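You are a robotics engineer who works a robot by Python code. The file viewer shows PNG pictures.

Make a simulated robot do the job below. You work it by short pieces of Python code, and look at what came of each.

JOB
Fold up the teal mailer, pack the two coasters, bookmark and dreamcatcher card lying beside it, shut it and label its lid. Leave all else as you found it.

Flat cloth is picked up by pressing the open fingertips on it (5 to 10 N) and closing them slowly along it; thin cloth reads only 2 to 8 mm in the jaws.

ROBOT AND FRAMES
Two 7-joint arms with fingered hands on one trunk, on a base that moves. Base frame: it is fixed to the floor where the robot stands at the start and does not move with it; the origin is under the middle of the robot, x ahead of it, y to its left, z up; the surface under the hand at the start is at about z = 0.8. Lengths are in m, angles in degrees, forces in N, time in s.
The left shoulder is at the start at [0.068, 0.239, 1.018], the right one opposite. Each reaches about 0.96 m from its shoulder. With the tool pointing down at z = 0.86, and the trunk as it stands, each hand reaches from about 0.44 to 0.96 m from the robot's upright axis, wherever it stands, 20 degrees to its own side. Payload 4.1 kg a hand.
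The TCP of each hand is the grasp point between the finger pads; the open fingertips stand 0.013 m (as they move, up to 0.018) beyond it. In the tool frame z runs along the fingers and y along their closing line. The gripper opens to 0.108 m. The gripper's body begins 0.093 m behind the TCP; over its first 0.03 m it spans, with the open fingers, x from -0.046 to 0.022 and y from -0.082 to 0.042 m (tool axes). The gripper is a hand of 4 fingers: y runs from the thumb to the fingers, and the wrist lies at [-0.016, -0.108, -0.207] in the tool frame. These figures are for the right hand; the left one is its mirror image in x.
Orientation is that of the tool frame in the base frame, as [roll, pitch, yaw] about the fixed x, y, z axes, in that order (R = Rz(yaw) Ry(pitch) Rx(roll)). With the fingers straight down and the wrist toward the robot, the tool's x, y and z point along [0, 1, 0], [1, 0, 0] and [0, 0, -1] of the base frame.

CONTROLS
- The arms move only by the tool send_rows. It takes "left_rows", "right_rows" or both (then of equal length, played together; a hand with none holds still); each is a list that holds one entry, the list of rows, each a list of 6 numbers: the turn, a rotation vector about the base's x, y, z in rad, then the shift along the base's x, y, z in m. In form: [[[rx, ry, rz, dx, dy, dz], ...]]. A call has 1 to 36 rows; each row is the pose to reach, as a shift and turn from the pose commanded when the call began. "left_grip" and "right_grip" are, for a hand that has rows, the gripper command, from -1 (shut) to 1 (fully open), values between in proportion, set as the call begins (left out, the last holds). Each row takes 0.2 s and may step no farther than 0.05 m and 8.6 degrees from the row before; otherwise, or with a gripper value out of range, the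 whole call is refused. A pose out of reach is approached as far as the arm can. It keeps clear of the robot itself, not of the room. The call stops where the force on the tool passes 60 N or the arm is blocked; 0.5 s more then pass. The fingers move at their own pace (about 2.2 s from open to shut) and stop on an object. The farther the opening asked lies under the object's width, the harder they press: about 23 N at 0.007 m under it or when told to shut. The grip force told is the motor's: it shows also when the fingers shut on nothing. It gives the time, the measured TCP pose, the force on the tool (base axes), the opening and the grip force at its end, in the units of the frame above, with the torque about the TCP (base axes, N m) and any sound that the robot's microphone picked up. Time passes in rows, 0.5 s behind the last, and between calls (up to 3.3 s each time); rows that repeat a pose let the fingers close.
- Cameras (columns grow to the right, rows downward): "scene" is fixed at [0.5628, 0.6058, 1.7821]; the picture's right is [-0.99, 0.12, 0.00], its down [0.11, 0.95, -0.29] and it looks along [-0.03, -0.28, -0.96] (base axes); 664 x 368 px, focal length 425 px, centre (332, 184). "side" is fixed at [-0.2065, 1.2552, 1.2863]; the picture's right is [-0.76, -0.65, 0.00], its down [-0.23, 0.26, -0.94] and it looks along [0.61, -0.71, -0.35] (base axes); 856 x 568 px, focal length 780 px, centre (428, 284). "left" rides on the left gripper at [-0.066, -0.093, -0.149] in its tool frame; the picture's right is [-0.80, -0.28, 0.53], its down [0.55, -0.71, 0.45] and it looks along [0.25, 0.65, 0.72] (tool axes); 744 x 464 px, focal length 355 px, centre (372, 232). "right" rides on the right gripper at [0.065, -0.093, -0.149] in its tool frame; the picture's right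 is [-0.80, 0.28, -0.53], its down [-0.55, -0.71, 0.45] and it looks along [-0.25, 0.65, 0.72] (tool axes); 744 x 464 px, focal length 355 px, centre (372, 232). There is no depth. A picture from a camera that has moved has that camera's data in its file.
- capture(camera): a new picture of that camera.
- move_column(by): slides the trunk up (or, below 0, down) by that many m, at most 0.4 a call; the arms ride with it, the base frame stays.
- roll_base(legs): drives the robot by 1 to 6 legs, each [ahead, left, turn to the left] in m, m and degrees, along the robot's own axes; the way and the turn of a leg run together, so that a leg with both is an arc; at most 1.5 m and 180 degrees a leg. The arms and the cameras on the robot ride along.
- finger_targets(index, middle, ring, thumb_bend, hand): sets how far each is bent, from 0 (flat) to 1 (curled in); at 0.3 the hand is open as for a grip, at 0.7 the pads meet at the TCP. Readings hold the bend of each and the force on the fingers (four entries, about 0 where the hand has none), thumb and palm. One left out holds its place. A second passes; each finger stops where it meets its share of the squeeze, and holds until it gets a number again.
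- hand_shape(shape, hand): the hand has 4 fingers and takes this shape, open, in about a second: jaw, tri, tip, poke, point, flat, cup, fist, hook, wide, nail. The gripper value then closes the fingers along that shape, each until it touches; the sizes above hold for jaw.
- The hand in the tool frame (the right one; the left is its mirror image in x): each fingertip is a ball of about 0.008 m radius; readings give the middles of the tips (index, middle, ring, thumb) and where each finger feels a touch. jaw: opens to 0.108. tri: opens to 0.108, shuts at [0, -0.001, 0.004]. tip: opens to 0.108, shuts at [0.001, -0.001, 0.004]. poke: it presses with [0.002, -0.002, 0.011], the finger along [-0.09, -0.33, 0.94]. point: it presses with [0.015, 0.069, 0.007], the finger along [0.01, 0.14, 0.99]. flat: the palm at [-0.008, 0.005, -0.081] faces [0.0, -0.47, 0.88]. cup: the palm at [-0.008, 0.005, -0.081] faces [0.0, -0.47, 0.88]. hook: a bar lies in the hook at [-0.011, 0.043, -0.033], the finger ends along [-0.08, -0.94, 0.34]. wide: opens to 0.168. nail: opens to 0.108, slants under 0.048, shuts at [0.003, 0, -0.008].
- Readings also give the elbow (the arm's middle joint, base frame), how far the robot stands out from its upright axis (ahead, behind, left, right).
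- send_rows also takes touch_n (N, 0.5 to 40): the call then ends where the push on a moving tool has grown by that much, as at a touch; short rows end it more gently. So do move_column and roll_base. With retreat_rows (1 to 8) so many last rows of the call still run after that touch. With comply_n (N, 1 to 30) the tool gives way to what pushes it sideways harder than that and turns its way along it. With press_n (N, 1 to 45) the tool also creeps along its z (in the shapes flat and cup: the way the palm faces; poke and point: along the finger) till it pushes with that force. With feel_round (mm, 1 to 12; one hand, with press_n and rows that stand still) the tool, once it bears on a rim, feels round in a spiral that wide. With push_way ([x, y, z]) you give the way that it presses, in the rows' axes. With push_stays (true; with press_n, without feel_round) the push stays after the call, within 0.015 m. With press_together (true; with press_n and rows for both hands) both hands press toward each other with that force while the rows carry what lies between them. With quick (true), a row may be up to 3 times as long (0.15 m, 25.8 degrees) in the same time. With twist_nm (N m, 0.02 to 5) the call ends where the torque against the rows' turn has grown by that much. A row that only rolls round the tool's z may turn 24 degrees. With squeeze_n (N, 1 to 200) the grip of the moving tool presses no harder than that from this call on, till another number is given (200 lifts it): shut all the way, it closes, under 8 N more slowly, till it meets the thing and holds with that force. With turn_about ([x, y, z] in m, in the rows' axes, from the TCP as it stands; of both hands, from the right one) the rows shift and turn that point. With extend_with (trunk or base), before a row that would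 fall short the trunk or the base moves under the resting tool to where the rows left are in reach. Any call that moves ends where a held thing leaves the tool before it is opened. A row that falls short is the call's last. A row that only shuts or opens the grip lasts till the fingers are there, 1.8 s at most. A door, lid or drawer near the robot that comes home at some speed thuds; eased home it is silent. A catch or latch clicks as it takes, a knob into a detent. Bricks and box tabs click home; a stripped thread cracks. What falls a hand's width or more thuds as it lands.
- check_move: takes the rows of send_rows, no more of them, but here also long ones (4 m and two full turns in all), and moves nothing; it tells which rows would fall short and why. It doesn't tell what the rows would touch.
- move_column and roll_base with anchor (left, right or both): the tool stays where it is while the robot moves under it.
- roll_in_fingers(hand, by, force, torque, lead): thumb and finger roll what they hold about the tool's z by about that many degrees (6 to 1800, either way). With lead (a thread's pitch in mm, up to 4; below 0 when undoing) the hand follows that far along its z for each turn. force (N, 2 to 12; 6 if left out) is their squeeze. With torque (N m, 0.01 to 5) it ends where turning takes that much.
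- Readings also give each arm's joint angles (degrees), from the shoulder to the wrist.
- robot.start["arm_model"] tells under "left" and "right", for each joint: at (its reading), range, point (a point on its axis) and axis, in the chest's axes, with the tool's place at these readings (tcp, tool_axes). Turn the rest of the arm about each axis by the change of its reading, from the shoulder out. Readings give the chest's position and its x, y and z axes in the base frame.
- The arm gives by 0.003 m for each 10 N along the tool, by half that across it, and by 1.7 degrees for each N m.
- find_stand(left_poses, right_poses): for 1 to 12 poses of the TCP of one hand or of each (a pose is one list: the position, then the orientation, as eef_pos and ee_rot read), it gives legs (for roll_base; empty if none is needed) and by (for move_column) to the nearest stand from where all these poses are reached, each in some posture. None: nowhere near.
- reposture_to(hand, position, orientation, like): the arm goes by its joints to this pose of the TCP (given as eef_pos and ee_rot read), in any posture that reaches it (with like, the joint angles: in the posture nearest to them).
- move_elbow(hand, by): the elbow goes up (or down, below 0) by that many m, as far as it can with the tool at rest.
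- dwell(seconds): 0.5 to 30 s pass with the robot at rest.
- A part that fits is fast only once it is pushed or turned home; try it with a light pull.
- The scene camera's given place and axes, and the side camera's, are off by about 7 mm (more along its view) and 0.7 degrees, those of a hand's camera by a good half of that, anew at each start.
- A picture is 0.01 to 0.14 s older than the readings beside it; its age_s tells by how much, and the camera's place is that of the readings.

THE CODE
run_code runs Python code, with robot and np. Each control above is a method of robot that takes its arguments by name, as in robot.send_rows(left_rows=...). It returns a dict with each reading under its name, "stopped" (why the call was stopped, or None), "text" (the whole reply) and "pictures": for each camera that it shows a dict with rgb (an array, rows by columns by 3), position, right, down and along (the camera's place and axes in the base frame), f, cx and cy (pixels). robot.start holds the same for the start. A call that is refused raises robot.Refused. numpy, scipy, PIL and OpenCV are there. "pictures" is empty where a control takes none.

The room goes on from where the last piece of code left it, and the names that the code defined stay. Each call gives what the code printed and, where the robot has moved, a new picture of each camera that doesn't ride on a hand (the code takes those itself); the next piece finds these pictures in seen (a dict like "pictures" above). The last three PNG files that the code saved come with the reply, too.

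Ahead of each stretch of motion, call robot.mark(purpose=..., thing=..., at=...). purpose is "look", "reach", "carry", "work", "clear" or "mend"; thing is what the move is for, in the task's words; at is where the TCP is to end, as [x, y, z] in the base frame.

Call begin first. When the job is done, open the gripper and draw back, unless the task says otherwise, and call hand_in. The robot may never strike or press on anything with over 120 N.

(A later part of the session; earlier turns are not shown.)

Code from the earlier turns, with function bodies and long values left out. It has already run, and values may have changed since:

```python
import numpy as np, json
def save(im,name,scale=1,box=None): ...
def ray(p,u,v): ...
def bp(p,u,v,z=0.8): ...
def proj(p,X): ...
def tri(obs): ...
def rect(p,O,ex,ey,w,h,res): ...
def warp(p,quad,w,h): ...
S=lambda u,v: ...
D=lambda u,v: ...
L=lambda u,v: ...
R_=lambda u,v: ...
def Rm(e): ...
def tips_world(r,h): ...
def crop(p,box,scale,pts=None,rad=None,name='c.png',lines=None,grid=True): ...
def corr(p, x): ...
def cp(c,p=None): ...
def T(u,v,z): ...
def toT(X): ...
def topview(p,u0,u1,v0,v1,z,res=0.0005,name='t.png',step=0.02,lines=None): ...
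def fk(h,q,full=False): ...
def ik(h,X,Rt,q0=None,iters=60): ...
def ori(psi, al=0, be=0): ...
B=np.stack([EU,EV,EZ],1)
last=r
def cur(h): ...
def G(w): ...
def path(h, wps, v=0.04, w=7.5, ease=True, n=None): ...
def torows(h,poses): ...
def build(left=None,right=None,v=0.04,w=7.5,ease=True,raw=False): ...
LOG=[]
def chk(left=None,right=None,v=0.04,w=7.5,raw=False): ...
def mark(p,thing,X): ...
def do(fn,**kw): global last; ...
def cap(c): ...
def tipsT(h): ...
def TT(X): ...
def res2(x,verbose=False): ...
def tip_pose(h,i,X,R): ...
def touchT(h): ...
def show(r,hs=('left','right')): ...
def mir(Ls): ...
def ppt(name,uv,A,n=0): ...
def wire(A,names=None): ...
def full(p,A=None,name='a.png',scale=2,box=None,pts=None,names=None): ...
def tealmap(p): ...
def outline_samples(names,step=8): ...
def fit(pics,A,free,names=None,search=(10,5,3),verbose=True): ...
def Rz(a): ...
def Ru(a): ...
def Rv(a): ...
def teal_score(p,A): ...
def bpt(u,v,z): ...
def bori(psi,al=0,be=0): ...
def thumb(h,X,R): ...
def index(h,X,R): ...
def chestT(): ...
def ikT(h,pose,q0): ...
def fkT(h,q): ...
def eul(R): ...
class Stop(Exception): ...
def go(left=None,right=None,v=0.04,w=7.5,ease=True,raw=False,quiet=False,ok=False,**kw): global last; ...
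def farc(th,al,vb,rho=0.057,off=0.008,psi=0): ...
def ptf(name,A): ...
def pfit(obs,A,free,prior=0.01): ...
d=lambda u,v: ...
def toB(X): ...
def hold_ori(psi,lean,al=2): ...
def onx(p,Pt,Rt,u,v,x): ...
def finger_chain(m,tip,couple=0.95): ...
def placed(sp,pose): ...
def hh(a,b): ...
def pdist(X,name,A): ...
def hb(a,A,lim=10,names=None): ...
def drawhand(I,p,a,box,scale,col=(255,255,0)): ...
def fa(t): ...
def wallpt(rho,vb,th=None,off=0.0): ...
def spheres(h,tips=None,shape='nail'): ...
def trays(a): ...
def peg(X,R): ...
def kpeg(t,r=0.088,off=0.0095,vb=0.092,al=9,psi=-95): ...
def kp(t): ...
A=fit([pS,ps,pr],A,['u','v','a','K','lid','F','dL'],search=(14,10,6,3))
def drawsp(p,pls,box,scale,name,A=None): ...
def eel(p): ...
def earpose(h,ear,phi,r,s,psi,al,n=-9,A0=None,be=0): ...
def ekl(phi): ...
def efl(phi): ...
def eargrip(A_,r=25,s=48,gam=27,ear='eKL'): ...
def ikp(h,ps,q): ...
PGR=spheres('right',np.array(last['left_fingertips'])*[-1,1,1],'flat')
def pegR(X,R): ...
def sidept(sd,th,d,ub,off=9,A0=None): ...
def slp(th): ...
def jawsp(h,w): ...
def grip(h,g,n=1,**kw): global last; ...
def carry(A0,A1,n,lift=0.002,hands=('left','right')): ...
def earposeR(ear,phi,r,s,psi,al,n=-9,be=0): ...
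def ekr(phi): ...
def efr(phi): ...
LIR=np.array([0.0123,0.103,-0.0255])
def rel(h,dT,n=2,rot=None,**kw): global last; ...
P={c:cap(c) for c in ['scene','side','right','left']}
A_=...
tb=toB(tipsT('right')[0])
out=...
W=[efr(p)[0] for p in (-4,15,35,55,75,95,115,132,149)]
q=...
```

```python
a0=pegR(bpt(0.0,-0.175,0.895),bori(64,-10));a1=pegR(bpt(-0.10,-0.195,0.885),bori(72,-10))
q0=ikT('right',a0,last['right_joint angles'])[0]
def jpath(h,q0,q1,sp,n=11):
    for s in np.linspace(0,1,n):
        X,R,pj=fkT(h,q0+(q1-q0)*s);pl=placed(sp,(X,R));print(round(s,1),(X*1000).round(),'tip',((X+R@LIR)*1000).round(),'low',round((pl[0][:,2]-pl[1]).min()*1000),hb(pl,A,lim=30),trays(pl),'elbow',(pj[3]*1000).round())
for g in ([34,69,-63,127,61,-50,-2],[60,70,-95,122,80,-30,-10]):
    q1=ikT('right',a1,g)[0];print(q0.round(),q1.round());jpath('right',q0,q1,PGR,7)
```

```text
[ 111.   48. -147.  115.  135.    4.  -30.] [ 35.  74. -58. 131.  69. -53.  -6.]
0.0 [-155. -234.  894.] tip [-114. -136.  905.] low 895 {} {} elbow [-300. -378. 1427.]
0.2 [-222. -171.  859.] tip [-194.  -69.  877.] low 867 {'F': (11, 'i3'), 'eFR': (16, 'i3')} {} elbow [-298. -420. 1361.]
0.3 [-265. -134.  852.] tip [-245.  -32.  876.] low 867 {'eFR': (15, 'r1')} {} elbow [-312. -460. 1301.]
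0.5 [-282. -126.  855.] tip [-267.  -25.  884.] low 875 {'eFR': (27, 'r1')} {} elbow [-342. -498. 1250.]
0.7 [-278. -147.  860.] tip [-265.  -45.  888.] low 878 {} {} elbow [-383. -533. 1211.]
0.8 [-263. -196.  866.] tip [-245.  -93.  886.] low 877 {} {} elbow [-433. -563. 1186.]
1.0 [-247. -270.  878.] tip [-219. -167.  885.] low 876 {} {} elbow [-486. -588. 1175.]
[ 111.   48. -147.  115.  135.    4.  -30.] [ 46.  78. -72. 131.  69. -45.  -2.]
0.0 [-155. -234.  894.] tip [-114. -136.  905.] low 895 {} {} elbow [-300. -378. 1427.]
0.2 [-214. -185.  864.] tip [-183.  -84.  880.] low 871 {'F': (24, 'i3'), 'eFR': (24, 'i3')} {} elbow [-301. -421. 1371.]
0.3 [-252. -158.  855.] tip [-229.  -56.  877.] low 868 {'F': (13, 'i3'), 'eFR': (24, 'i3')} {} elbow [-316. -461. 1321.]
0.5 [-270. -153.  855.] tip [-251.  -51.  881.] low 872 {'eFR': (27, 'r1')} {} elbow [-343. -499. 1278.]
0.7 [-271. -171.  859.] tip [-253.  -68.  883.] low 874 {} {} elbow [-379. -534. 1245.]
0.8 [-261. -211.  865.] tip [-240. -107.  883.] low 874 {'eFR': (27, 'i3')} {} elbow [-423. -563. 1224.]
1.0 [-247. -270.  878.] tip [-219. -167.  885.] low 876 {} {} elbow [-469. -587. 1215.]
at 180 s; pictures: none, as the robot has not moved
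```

```python
mark('work','teal mailer: right back ear',cur('right')[0]+[0,-0.005,0])
rel('right',[-0.001,-0.0055,0],1)
do('send_rows',left_rows=[[[0]*6]*4],press_n=22,push_way=[0,0,-1],push_stays=True)
a0=pegR(bpt(-0.005,-0.20,0.935),bori(64,-10))
mark('reach','teal mailer: right front ear',a0[0])
go(right=[pegR(bpt(0.022,-0.145,0.85),bori(58,-10)),a0],v=0.03)
P={c:cap(c) for c in ['scene','side','right']}
A_=fit([P['scene'],P['side']],A,['u','v','a','F','oL'],names=['F','oL','tL','iL','oR','tR','iR','eFR','eFL'],search=(8,5,3))
A_['K']=91.5
full(P['right'],A_,'c.png',1.5)
full(P['scene'],A_,'a.png',3,(240,80,560,350))
```

```text
t 181.0 stopped: None
  left T [-68.8 102.9 822.3] rot [179.9, -26.1, 38.7] F [0.  0.4 1.4] w 0.0 ff [13.8, 5.7, 1.0, 0.0, 21.1, 0.0] q [50.4, 46.8, -80.4, 104.5, 21.3, -39.1, 17.9]
     touch T [[-75.4, 103.1, 814.0], [-60.4, 108.9, 825.7], [-47.5, 115.1, 834.9], [-70.4, 107.8, 819.0]]
  right T [-142.6 -191.4  828.6] rot [-169.8, 0.0, 158.2] F [ 0.1 -0.7  0. ] w 0.0351 ff [0.6, 0.1, 0.1, 0.1, 0.0, 0.1] q [106.0, 33.5, -147.0, 106.2, 160.4, 10.9, -38.8]
     touch T [[-84.6, -91.6, 832.5], None, None, None]
t 182.3 stopped: None
  left T [-68.1 101.7 820.6] rot [179.6, -26.4, 38.9] F [-1.1  1.8 21.6] w 0.0 ff [20.2, 3.4, 0.8, 0.1, 24.6, 0.0] q [49.8, 46.1, -80.1, 103.5, 20.6, -38.6, 17.8]
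     touch T [[-74.9, 100.0, 811.0], [-61.2, 107.8, 823.8], [-47.3, 114.8, 833.4], [-68.3, 107.9, 818.1]]
  right T [-144.9 -192.   828.4] rot [-169.8, 0.1, 158.1] F [ 0.6 -0.1  0.5] w 0.0356 ff [0.4, 0.1, 0.0, 0.0, 0.0, 0.0] q [105.8, 33.6, -146.9, 106.0, 160.2, 10.7, -38.8]
     touch T [[-86.9, -91.6, 833.1], None, None, None]
  >> left_still pressing with: 22
t 184.9 stopped: None
  left T [-68.1 101.5 820.5] rot [179.6, -26.4, 38.9] F [-0.8  3.  21.1] w 0.0 ff [21.6, 3.3, 0.6, 0.0, 24.8, 0.0] q [49.8, 46.1, -80.1, 103.5, 20.6, -38.6, 17.8]
     touch T [[-74.8, 99.6, 811.7], [-61.0, 107.2, 823.9], [-47.3, 113.9, 833.9], [-68.8, 107.4, 818.3]]
  right T [-165.5 -277.2  926.3] rot [-170.5, -0.1, 167.3] F [-0.3 -0.4 -0.2] w 0.0358 ff [0.0, 0.0, 0.0, 0.0, 0.1, 0.1] q [114.8, 55.7, -146.9, 115.2, 145.5, -4.3, -44.1]
  >> left_still pressing with: 22
fit n [122, 94] rms 1.07 {'u': np.float64(-106.4), 'v': np.float64(20.7), 'a': np.float64(-4.1), 'F': np.float64(68.9), 'oL': np.float64(41.0)}
at 185 s; pictures: scene, side, c.png, a.png
```

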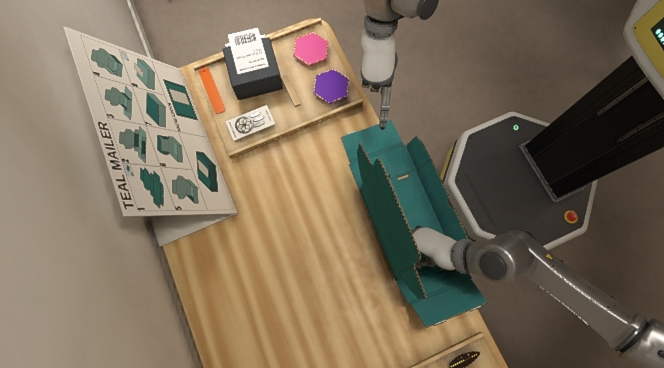

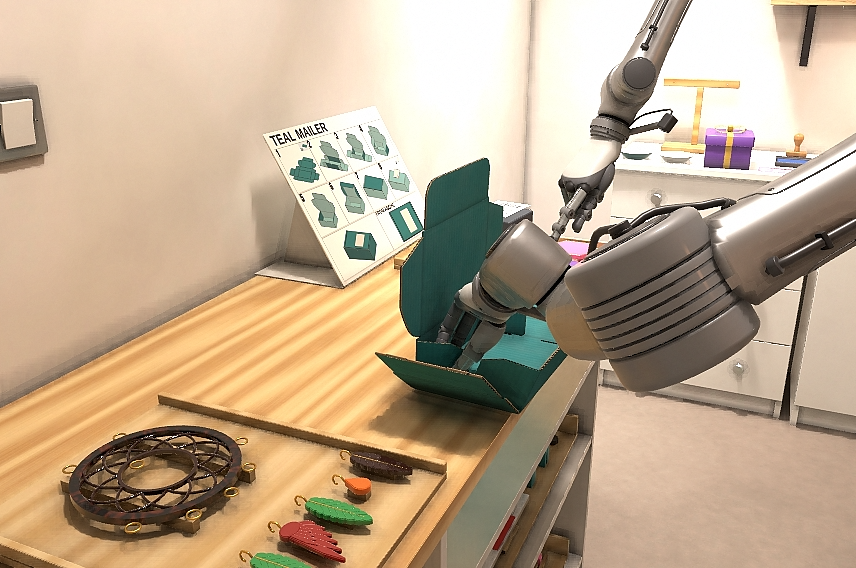

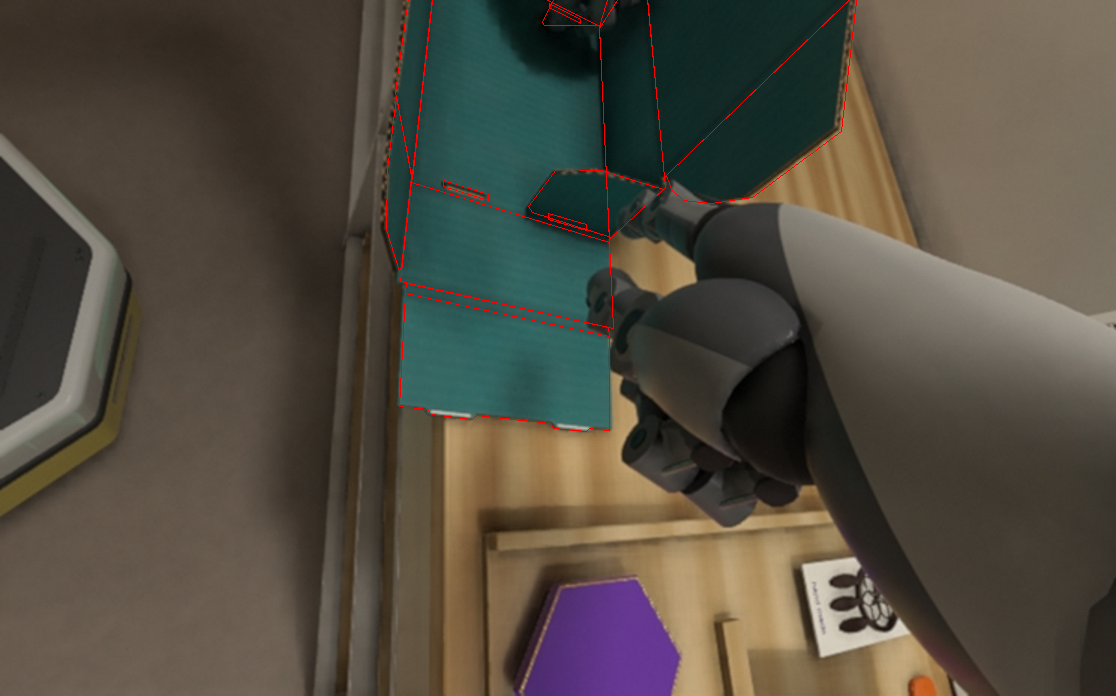

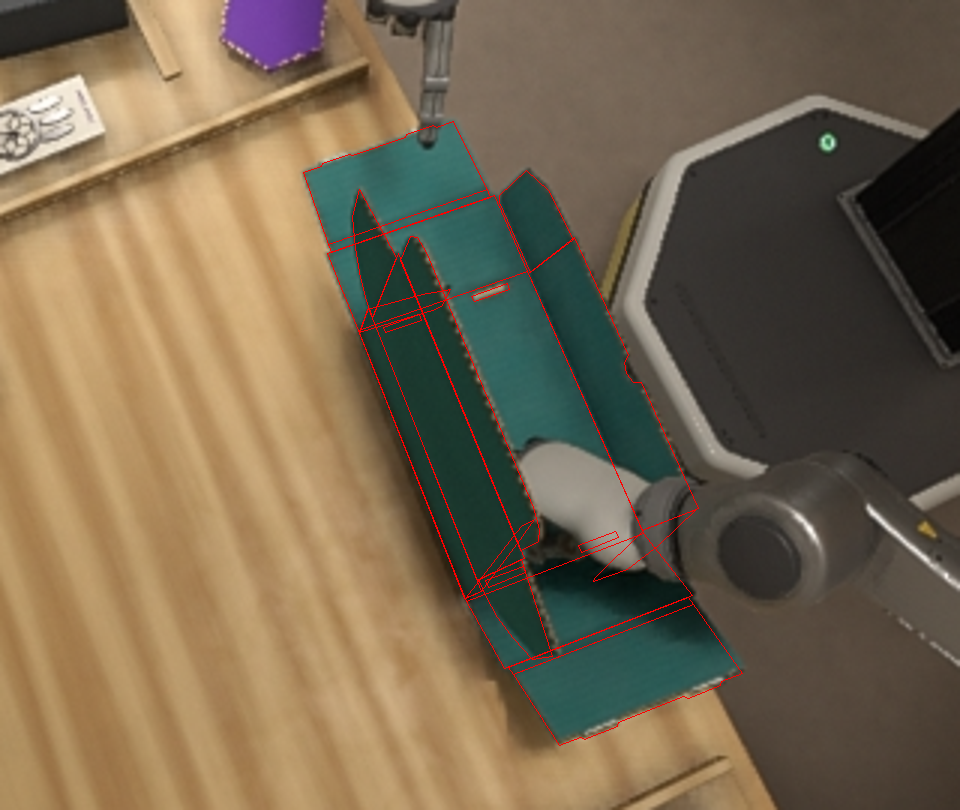

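```python
A.update(A_)
print(last['right_elbow'])
do('move_elbow',hand='right',by=-0.26)
print(last['right_elbow'])
```

```text
[0.2629, -0.0452, 1.4508]
t 185.7 stopped: None
  left T [-68.1 101.5 820.5] rot [179.6, -26.4, 38.9] F [-1.7  2.6 20.6] w 0.0 ff [21.6, 3.4, 0.5, 0.0, 24.8, 0.1] q [49.8, 46.1, -80.1, 103.5, 20.6, -38.6, 17.8]
     touch T [[-75.0, 99.4, 811.4], [-61.6, 107.2, 823.9], [-47.2, 114.1, 833.3], [-69.1, 107.0, 817.2]]
  right T [-165.4 -277.1  926.5] rot [-170.5, -0.1, 167.3] F [ 0.  -0.2 -0.1] w 0.0358 ff [0.0, 0.0, 0.1, 0.0, 0.1, 0.0] q [114.8, 55.7, -146.9, 115.2, 145.5, -4.3, -44.1]
  >> left_still pressing with: 22
[0.2629, -0.0452, 1.4508]
at 186 s; pictures: scene, side
```

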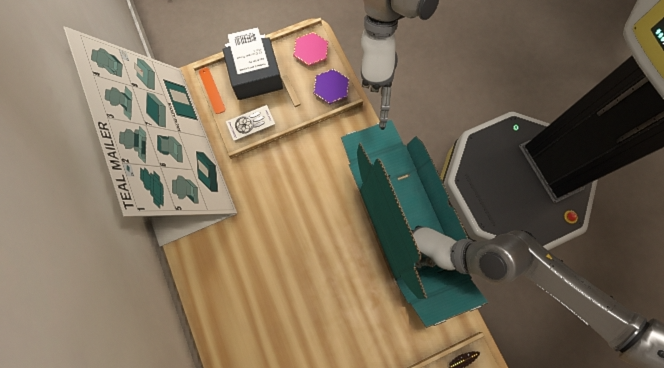

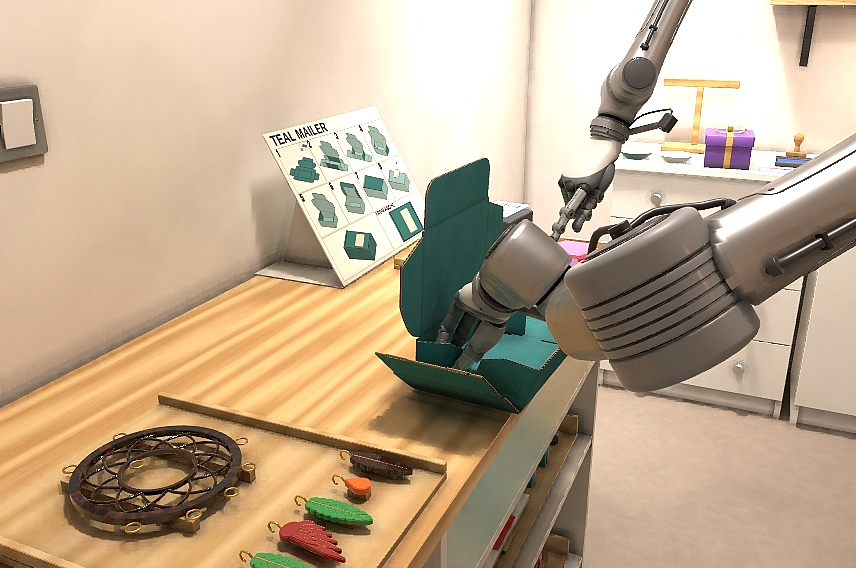

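```python
a1=pegR(bpt(-0.115,-0.205,0.905),bori(72,-10))
q0=np.array(last['right_joint angles']);q1=ikT('right',a1,[34,69,-60,127,61,-50,-2])[0];print(q1.round())
jpath('right',q0,q1,PGR,9)
```

```text
[ 34.  77. -54. 134.  72. -53.  -6.]
0.0 [-169. -277.  928.] tip [-127. -179.  936.] low 927 {} {} elbow [-338. -417. 1450.]
0.1 [-215. -226.  897.] tip [-184. -124.  910.] low 901 {} {} elbow [-331. -444. 1400.]
0.2 [-252. -189.  882.] tip [-229.  -87.  901.] low 892 {} {} elbow [-335. -470. 1353.]
0.4 [-277. -168.  877.] tip [-260.  -65.  901.] low 892 {} {} elbow [-348. -495. 1309.]
0.5 [-289. -162.  876.] tip [-276.  -59.  904.] low 894 {} {} elbow [-369. -520. 1271.]
0.6 [-291. -170.  878.] tip [-279.  -68.  905.] low 896 {} {} elbow [-397. -542. 1239.]
0.8 [-285. -193.  881.] tip [-271.  -90.  904.] low 895 {} {} elbow [-430. -563. 1215.]
0.9 [-274. -230.  887.] tip [-255. -126.  903.] low 894 {} {} elbow [-467. -581. 1199.]
1.0 [-264. -278.  898.] tip [-236. -176.  905.] low 896 {} {} elbow [-505. -596. 1191.]
at 186 s; pictures: none, as the robot has not moved
```

```python
mark('reach','teal mailer: right front ear',a1[0])
do('reposture_to',hand='right',position=[float(x) for x in TT(a1[0])],orientation=eul(a1[1]),like=[float(x) for x in q1])
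P={c:cap(c) for c in ['scene','side','right']}
full(P['right'],A,'c.png',1.5)
pre=[pegR(bpt(-0.113,-0.185,0.862),bori(72,-10)),efr(-12)[0]]
for w_ in pre: print(hb(placed(PGR,w_),A,lim=15))
chk(right=pre+[efr(p)[0] for p in (15,35,55,75,95,115,132,149)],v=0.018)
```

```text
t 189.7 stopped: None
  left T [-68.1 101.4 820.4] rot [179.6, -26.4, 39.0] F [ 1.   3.3 22.1] w 0.0 ff [25.7, 3.0, 0.6, 0.1, 24.9, 0.0] q [50.1, 46.3, -80.4, 103.5, 20.7, -38.4, 18.1]
     touch T [[-74.9, 99.7, 810.0], [-61.4, 107.5, 823.5], [-47.9, 113.7, 833.4], [-69.9, 108.1, 817.7]]
  right T [-263.9 -278.9  897.2] rot [-170.2, 0.0, 174.8] F [-0.5 -0.2  1.2] w 0.0358 ff [0.0, 0.0, 0.0, 0.0, 0.0, 0.0] q [32.9, 77.9, -53.5, 134.4, 71.6, -53.2, -5.9]
  >> left_still pressing with: 22
{}
{'eFR': (8, 'i2')}
rows [16]
every row is in reach
right fingertips at the last pose, as now bent (base frame): [[0.322, 0.364, 0.833], [0.354, 0.264, 0.891], [0.371, 0.265, 0.897], [0.325, 0.315, 0.847]]
at 190 s; pictures: scene, side, c.png
```

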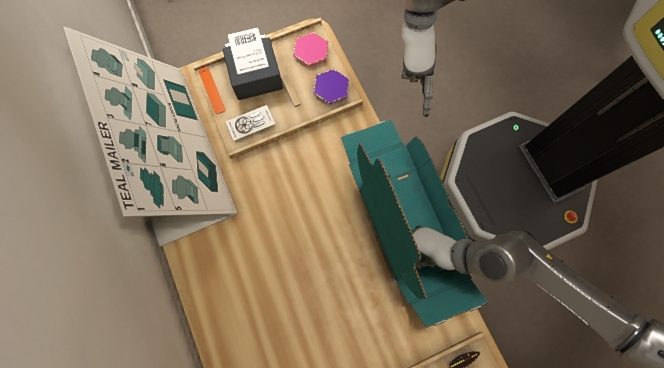

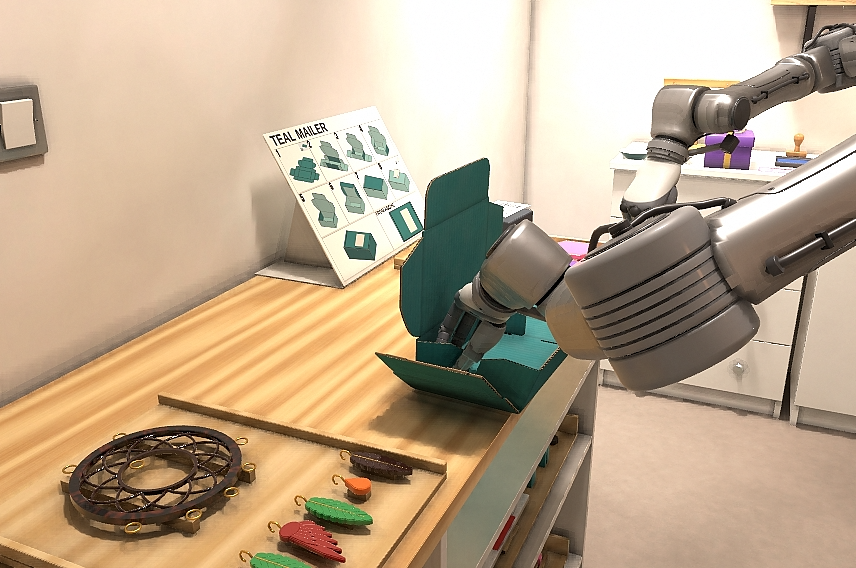

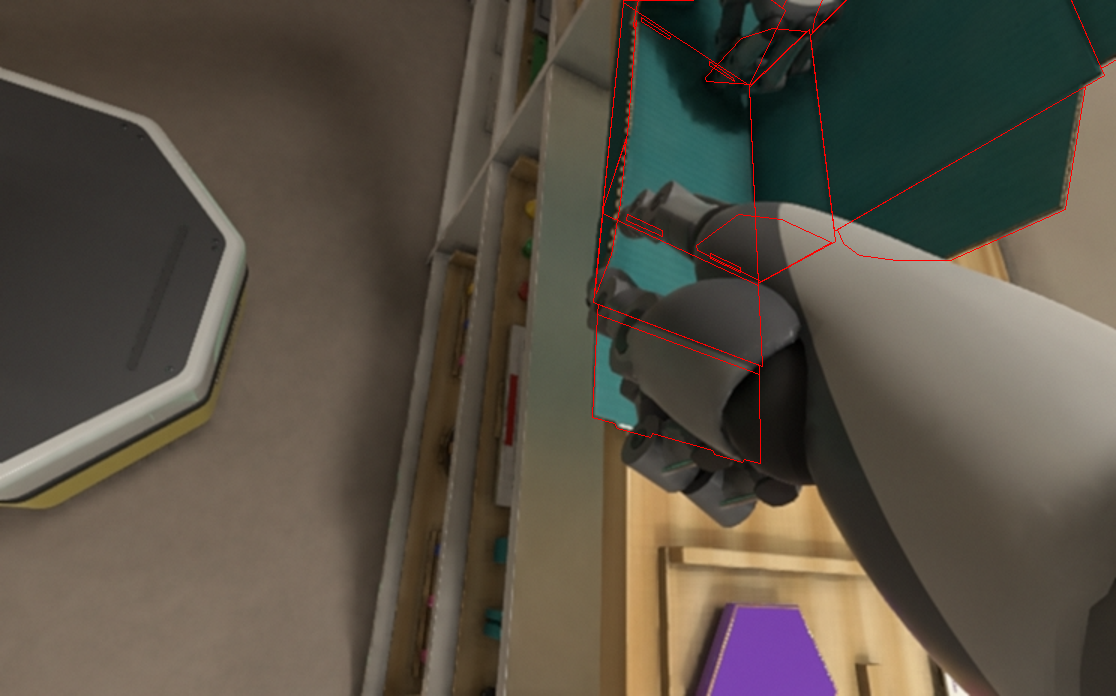

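```python
W=[efr(p)[0] for p in (15,35,55,75,95,115,132,151)]
mark('work','teal mailer: right front ear',W[-1][0])
go(right=pre+W,v=0.018)
P={c:cap(c) for c in ['scene','side','right']}
A_=efr(151)[1]
full(P['right'],A_,'c.png',1.5)
full(P['scene'],A_,'a.png',3,(240,80,560,350))
full(P['side'],A_,'b.png',3,(360,220,620,420))
```

```text
t 193.4 stopped: None
  left T [-68.1 101.4 820.4] rot [179.6, -26.5, 38.9] F [ 0.7  2.1 22.8] w 0.0 ff [26.8, 3.0, 0.7, 0.1, 24.7, 0.0] q [50.1, 46.3, -80.3, 103.7, 20.6, -38.5, 18.2]
     touch T [[-74.1, 99.0, 808.5], [-61.2, 107.2, 822.7], [-48.4, 114.2, 833.8], [-68.4, 107.5, 817.8]]
  right T [-170.6 -148.9  829.6] rot [-167.8, -0.1, -175.4] F [0.9 0.  1. ] w 0.0355 ff [0.6, 0.1, 0.0, 0.0, 0.1, 0.1] q [45.6, 49.9, -63.0, 112.5, 67.3, -62.0, -11.6]
     touch T [[-162.8, -33.1, 830.0], None, None, None]
  >> left_still pressing with: 22
at 193 s; pictures: scene, side, c.png, a.png, b.png
```

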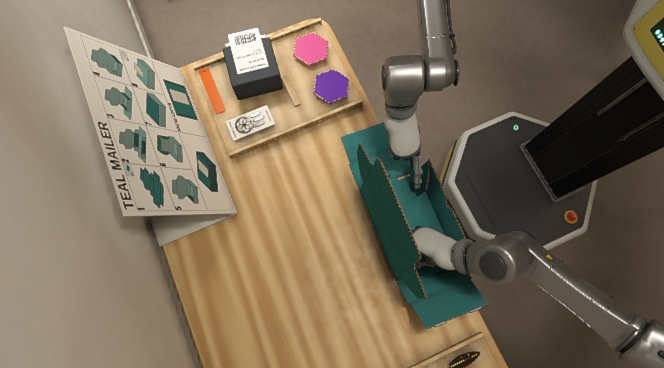

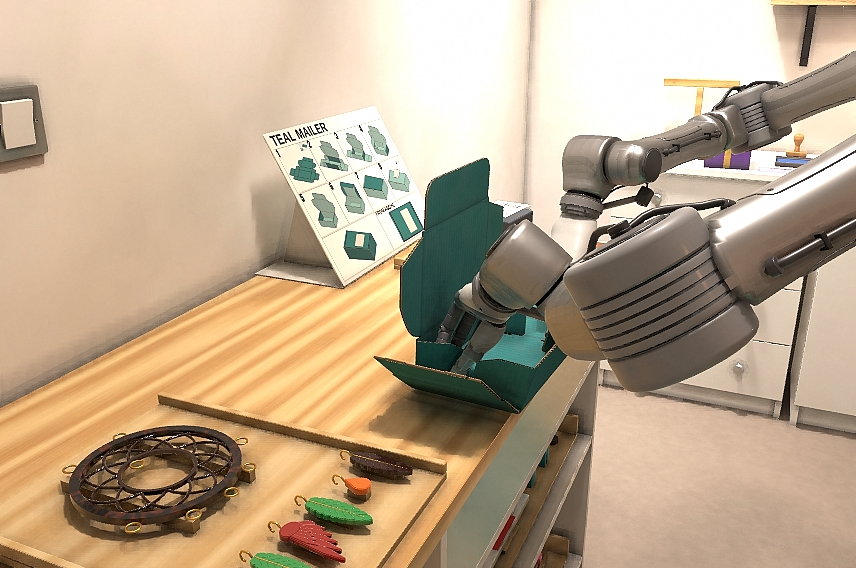

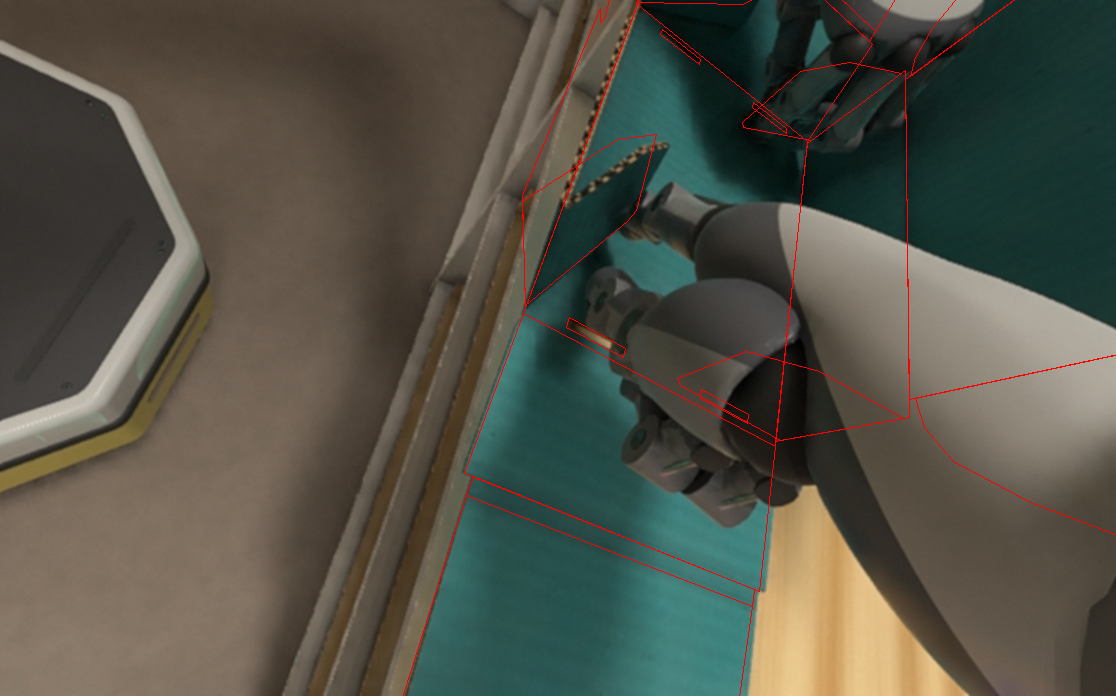

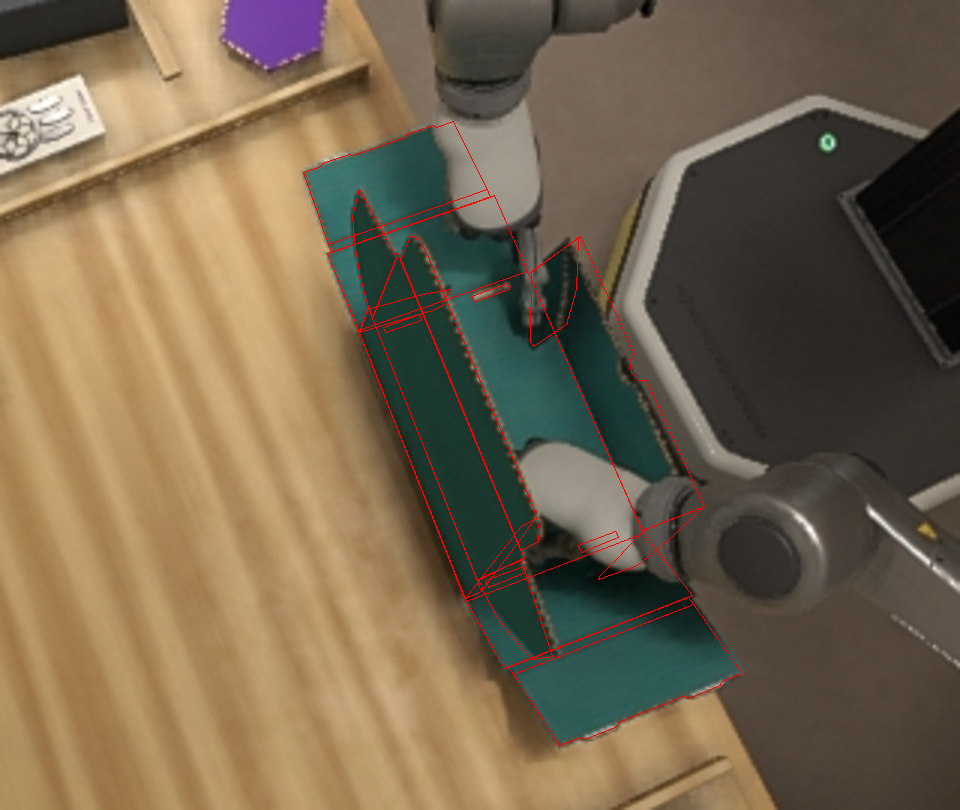

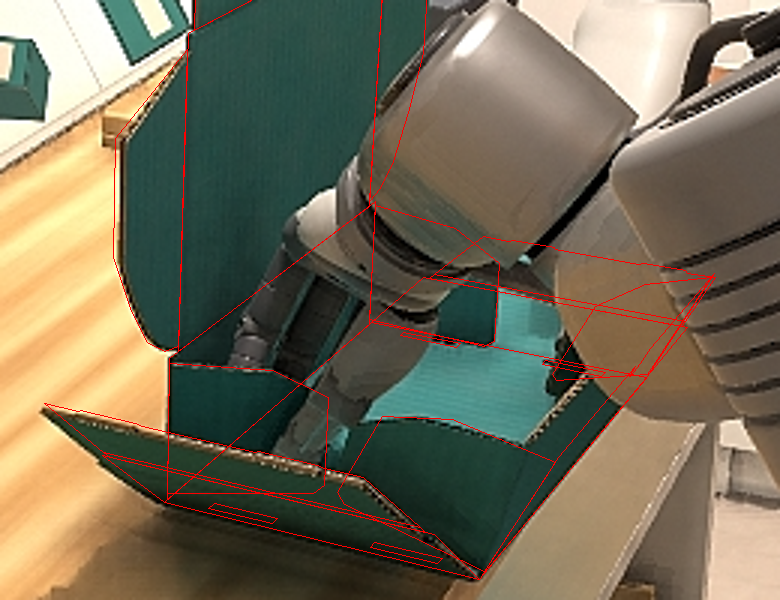

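```python
A_=fit([P['scene'],P['side'],P['right']],dict(A,F=76,eFR=155),['u','v','a','F'],names=['F','oR','tR','iR','eFL'],search=(8,5,3))
A.update(A_);A.update(eFR=80,eKR=92)
def rollpt(sd,th,rho,d,ub,off=9):
    sv=1 if sd=='L' else -1;A_=dict(A);A_['o'+sd]=th;A_['t'+sd]=0.52*rho;A_['i'+sd]=0.48*rho
    return ppt('i'+sd,(ub,sv*(190+d)),A_,-off),A_
cn=ppt('iR',(-67.5,-256.5),A);print(cn)
out=[pegR(bpt(-0.036,-0.098,0.842),bori(80,-10)),pegR(bpt(-0.042,-0.15,0.848),bori(72,-7)),pegR(bpt(-0.07,-0.225,0.838),bori(56,0)),pegR(cn+[-0.014,-0.016,0.012],bori(46,6)),pegR(cn+[-0.011,-0.012,-0.013],bori(44,8))]
und=[pegR(cn+[0.012,0.011,-0.0135],bori(44,8)),pegR(cn+[0.012,0.013,0.011],bori(44,8))]
def srp(th):
    X,A_=rollpt('R',th,0.3*th,np.interp(th,[8,25,60],[55,50,45]),np.interp(th,[8,25,60],[-54,-46,-25]));return pegR(X,bori(np.interp(th,[8,60,90],[44,72,80]),np.interp(th,[8,25,90],[8,10,0]))),A_
def srr(rho):
    X,A_=rollpt('R',90.5,rho,45,-22);return pegR(X,bori(80,np.interp(rho,[27,90],[0,-12]))),A_
q=last['right_joint angles']
for w_ in out+und: r=ikp('right',w_,q);q=r[0];print((w_[0]*1000).round(),hb(placed(PGR,w_),A,lim=12),trays(placed(PGR,w_)),r)
for ps,A_ in [srp(t) for t in (10,16,24,34,46,60,74,88)]+[srr(r) for r in (45,65,85,95)]:
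    pl=placed(PGR,ps);r=ikp('right',ps,q);q=r[0];print((toB(ps[0]+ps[1]@LIR)*1000).round(),hb(pl,A_,lim=12),trays(pl),r)
```

```text
fit n [57, 50, 39] rms 1.30 {'u': np.float64(-105.1), 'v': np.float64(22.3), 'a': np.float64(-4.1), 'F': np.float64(73.4)}
[-0.19088689 -0.22872741  0.801     ]
[-162. -179.  835.] {'eFR': (-10, 'i2')} {} (array([ 46.,  54., -63., 112.,  71., -58., -14.]), 0.0, 32)
[-186. -227.  835.] {} {} (array([ 38.,  62., -59., 118.,  68., -52.,  -9.]), 0.0, 26)
[-245. -286.  812.] {} {} (array([ 18.,  72., -53., 125.,  50., -37.,   8.]), 0.0, 19)
[-271. -320.  777.] {} {} (array([  4.,  73., -50., 122.,  30., -23.,  23.]), 0.0, 22)
[-270. -313.  748.] {} {} (array([  3.,  68., -52., 117.,  21., -20.,  28.]), 0.0, 27)
[-247. -290.  748.] {'iR': (-5, 'i2'), 'table': (-22, 'i3')} {} (array([  8.,  66., -55., 115.,  20., -22.,  31.]), 0.0, 29)
[-247. -288.  772.] {'iR': (1, 'i3'), 'table': (3, 'i3')} {} (array([ 11.,  69., -57., 119.,  18., -23.,  36.]), 0.0, 25)
[ -53. -244.  818.] {'iR': (-7, 'i2'), 'table': (9, 'i3')} {} (array([ 14.,  71., -60., 118.,  18., -21.,  38.]), 0.0, 26)
[ -50. -239.  833.] {'iR': (-5, 'i2')} {} (array([ 19.,  74., -65., 118.,  20., -17.,  37.]), 0.0, 26)
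[ -46. -231.  851.] {'iR': (-2, 'i2')} {} (array([ 26.,  76., -71., 118.,  25., -13.,  34.]), 0.0, 26)
[ -41. -218.  872.] {'iR': (2, 'i2')} {} (array([ 39.,  78., -80., 120.,  42., -13.,  21.]), 0.0, 24)
[ -33. -197.  893.] {'iR': (2, 'i3')} {} (array([ 45.,  77., -76., 121.,  70., -21.,  -4.]), 0.0, 23)
[ -25. -169.  910.] {'iR': (2, 'i3')} {} (array([ 45.,  72., -65., 118.,  85., -35., -20.]), 0.0, 26)
[ -25. -137.  921.] {'iR': (1, 'i3')} {} (array([ 44.,  66., -58., 117.,  83., -45., -20.]), 0.0, 27)
[ -25. -104.  923.] {'iR': (1, 'i3')} {} (array([ 46.,  60., -57., 115.,  82., -52., -19.]), 0.0, 29)
[-22. -84. 915.] {'iR': (0, 'i3')} {} (array([ 49.,  57., -59., 114.,  79., -55., -15.]), 0.0, 30)
[-22. -71. 904.] {'iR': (0, 'i3')} {} (array([ 52.,  55., -63., 113.,  76., -58., -12.]), 0.0, 31)
[-22. -63. 888.] {'iR': (-1, 'i3')} {} (array([ 55.,  53., -67., 112.,  75., -60.,  -9.]), 0.0, 32)
[-22. -61. 880.] {'tR': (11, 't3'), 'iR': (-1, 'i3')} {} (array([ 56.,  52., -68., 112.,  74., -60.,  -8.]), 0.0, 32)
at 193 s; pictures: none, as the robot has not moved
```

```python
def srp(th):
    X,A_=rollpt('R',th,0.3*th,np.interp(th,[8,25,60],[56,52,45]),np.interp(th,[8,25,60],[-54,-46,-25]));return pegR(X,bori(np.interp(th,[8,60,90],[44,72,80]),np.interp(th,[8,25,60,90],[7,6,2,-2]))),A_
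mark('reach','teal mailer: right side wall',out[-1][0])
go(right=out,v=0.03,quiet=True)
P0={c:cap(c) for c in ['scene','right']}
print(tipsT('right')[0])
mark('work','teal mailer: right side wall',srr(90)[0][0])
go(right=und+[srp(t)[0] for t in (11,17,25,34)],v=0.014)
P={c:cap(c) for c in ['scene','side','right']}
full(P0['scene'],A,'b.png',3,(240,80,560,350))
A_=srp(34)[1]
full(P['right'],A_,'c.png',1.5)
full(P['scene'],A_,'a.png',3,(240,80,560,350))
```

```text
[-0.20273095 -0.24092971  0.78855355]
t 199.0 stopped: None
  left T [-68.  101.4 820.4] rot [179.6, -26.5, 38.9] F [ 0.4  3.2 22.2] w 0.0 ff [30.7, 2.7, 0.7, 0.0, 25.5, 0.0] q [50.1, 46.3, -80.3, 103.5, 20.6, -38.4, 18.2]
     touch T [[-74.6, 99.6, 809.1], [-61.0, 107.2, 822.8], [-47.8, 114.3, 834.3], [-69.3, 107.2, 817.8]]
  right T [-210.6 -281.2  838.2] rot [174.9, 0.0, 160.6] F [-0.5 -0.8 -1.5] w 0.035 ff [0.9, 0.0, 0.0, 0.1, 0.1, 0.1] q [21.0, 72.0, -50.3, 123.2, 59.9, -33.7, -0.3]
     touch T [[-169.3, -197.3, 891.8], None, None, None]
  >> left_still pressing with: 22
at 199 s; pictures: scene, side, b.png, c.png, a.png
```

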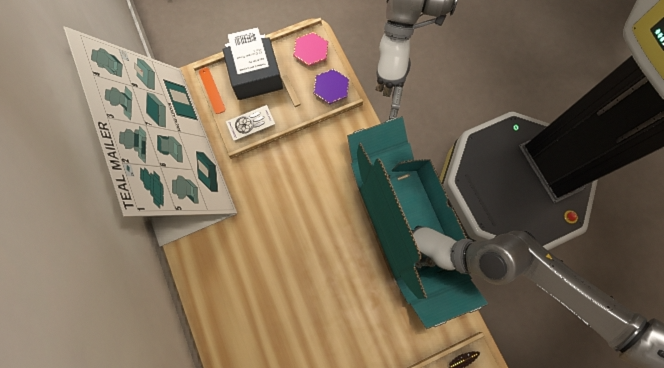

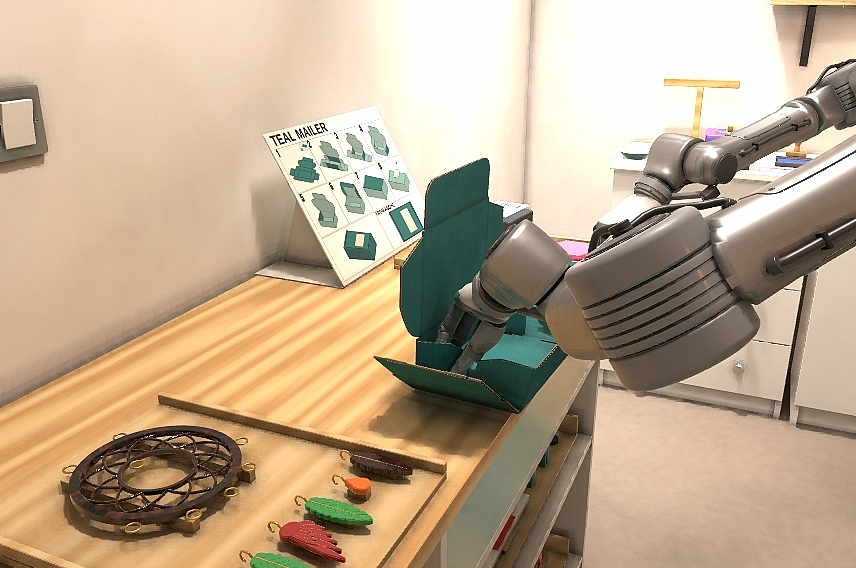

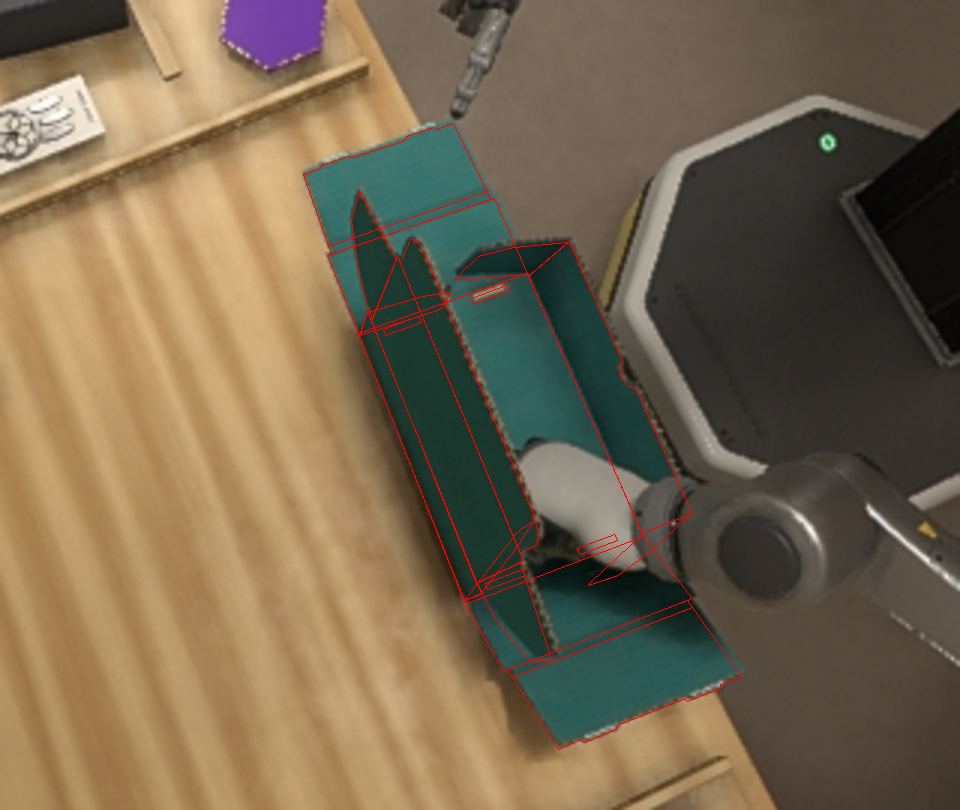

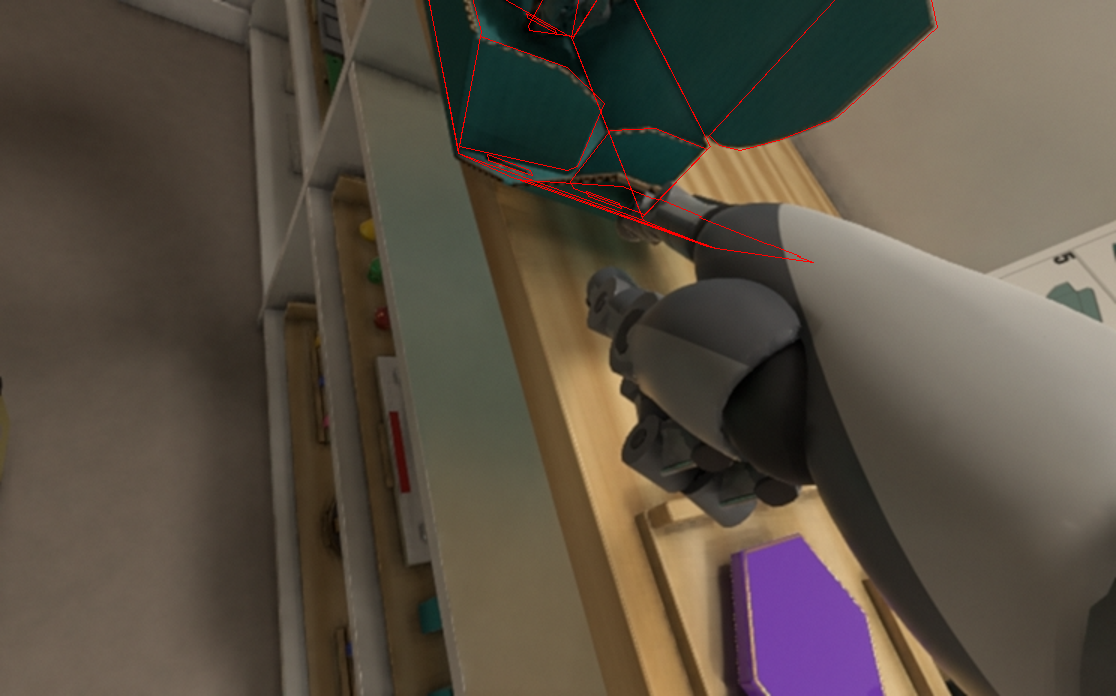

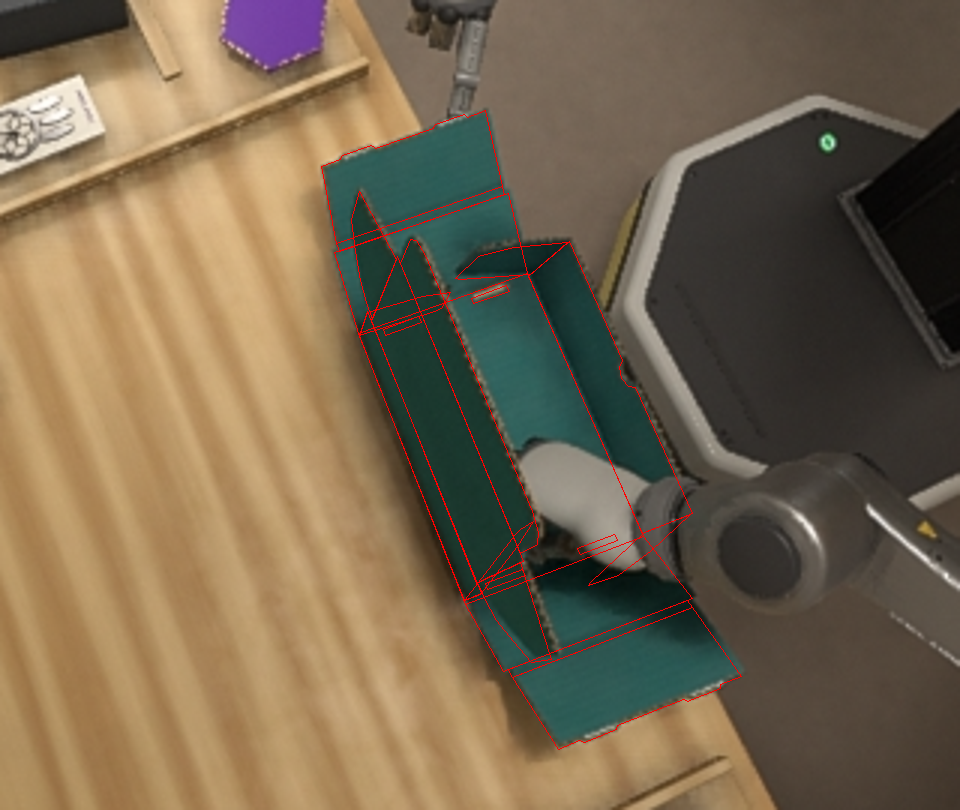

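```python
go(right=[srp(t)[0] for t in (46,60,74,88)]+[srr(r)[0] for r in (45,65,85)],v=0.017)
P={c:cap(c) for c in ['scene','side','right','left']}
A_=srr(85)[1]
full(P['right'],A_,'c.png',1.5)
full(P['left'],A_,'b.png',2.5,(200,0,560,240))
full(P['scene'],A_,'a.png',4,(320,110,500,290))
```

```text
t 202.1 stopped: None
  left T [-66.3 106.5 825.6] rot [-179.8, -27.0, 38.8] F [ 4.4 16.9 21.8] w 0.0 ff [36.8, 0.0, 2.5, 0.0, 27.2, 0.1] q [50.8, 47.2, -80.5, 104.0, 21.4, -38.6, 17.7]
     touch T [[-74.6, 110.1, 816.4], None, [-36.7, 80.2, 873.3], [-68.8, 118.4, 823.4]]
  right T [-146.8 -153.5  884.9] rot [-170.9, 0.2, -176.6] F [ -9.2 -31.2   9.9] w 0.0214 ff [25.4, 4.5, 0.0, 0.0, 0.0, 4.8] q [52.4, 54.0, -63.0, 113.2, 75.3, -59.7, -11.4]
     touch T [[-134.3, -63.7, 876.8], [-123.4, -103.3, 968.7], None, None]
  >> left_still pressing with: 22
at 202 s; pictures: scene, side, c.png, b.png, a.png
```

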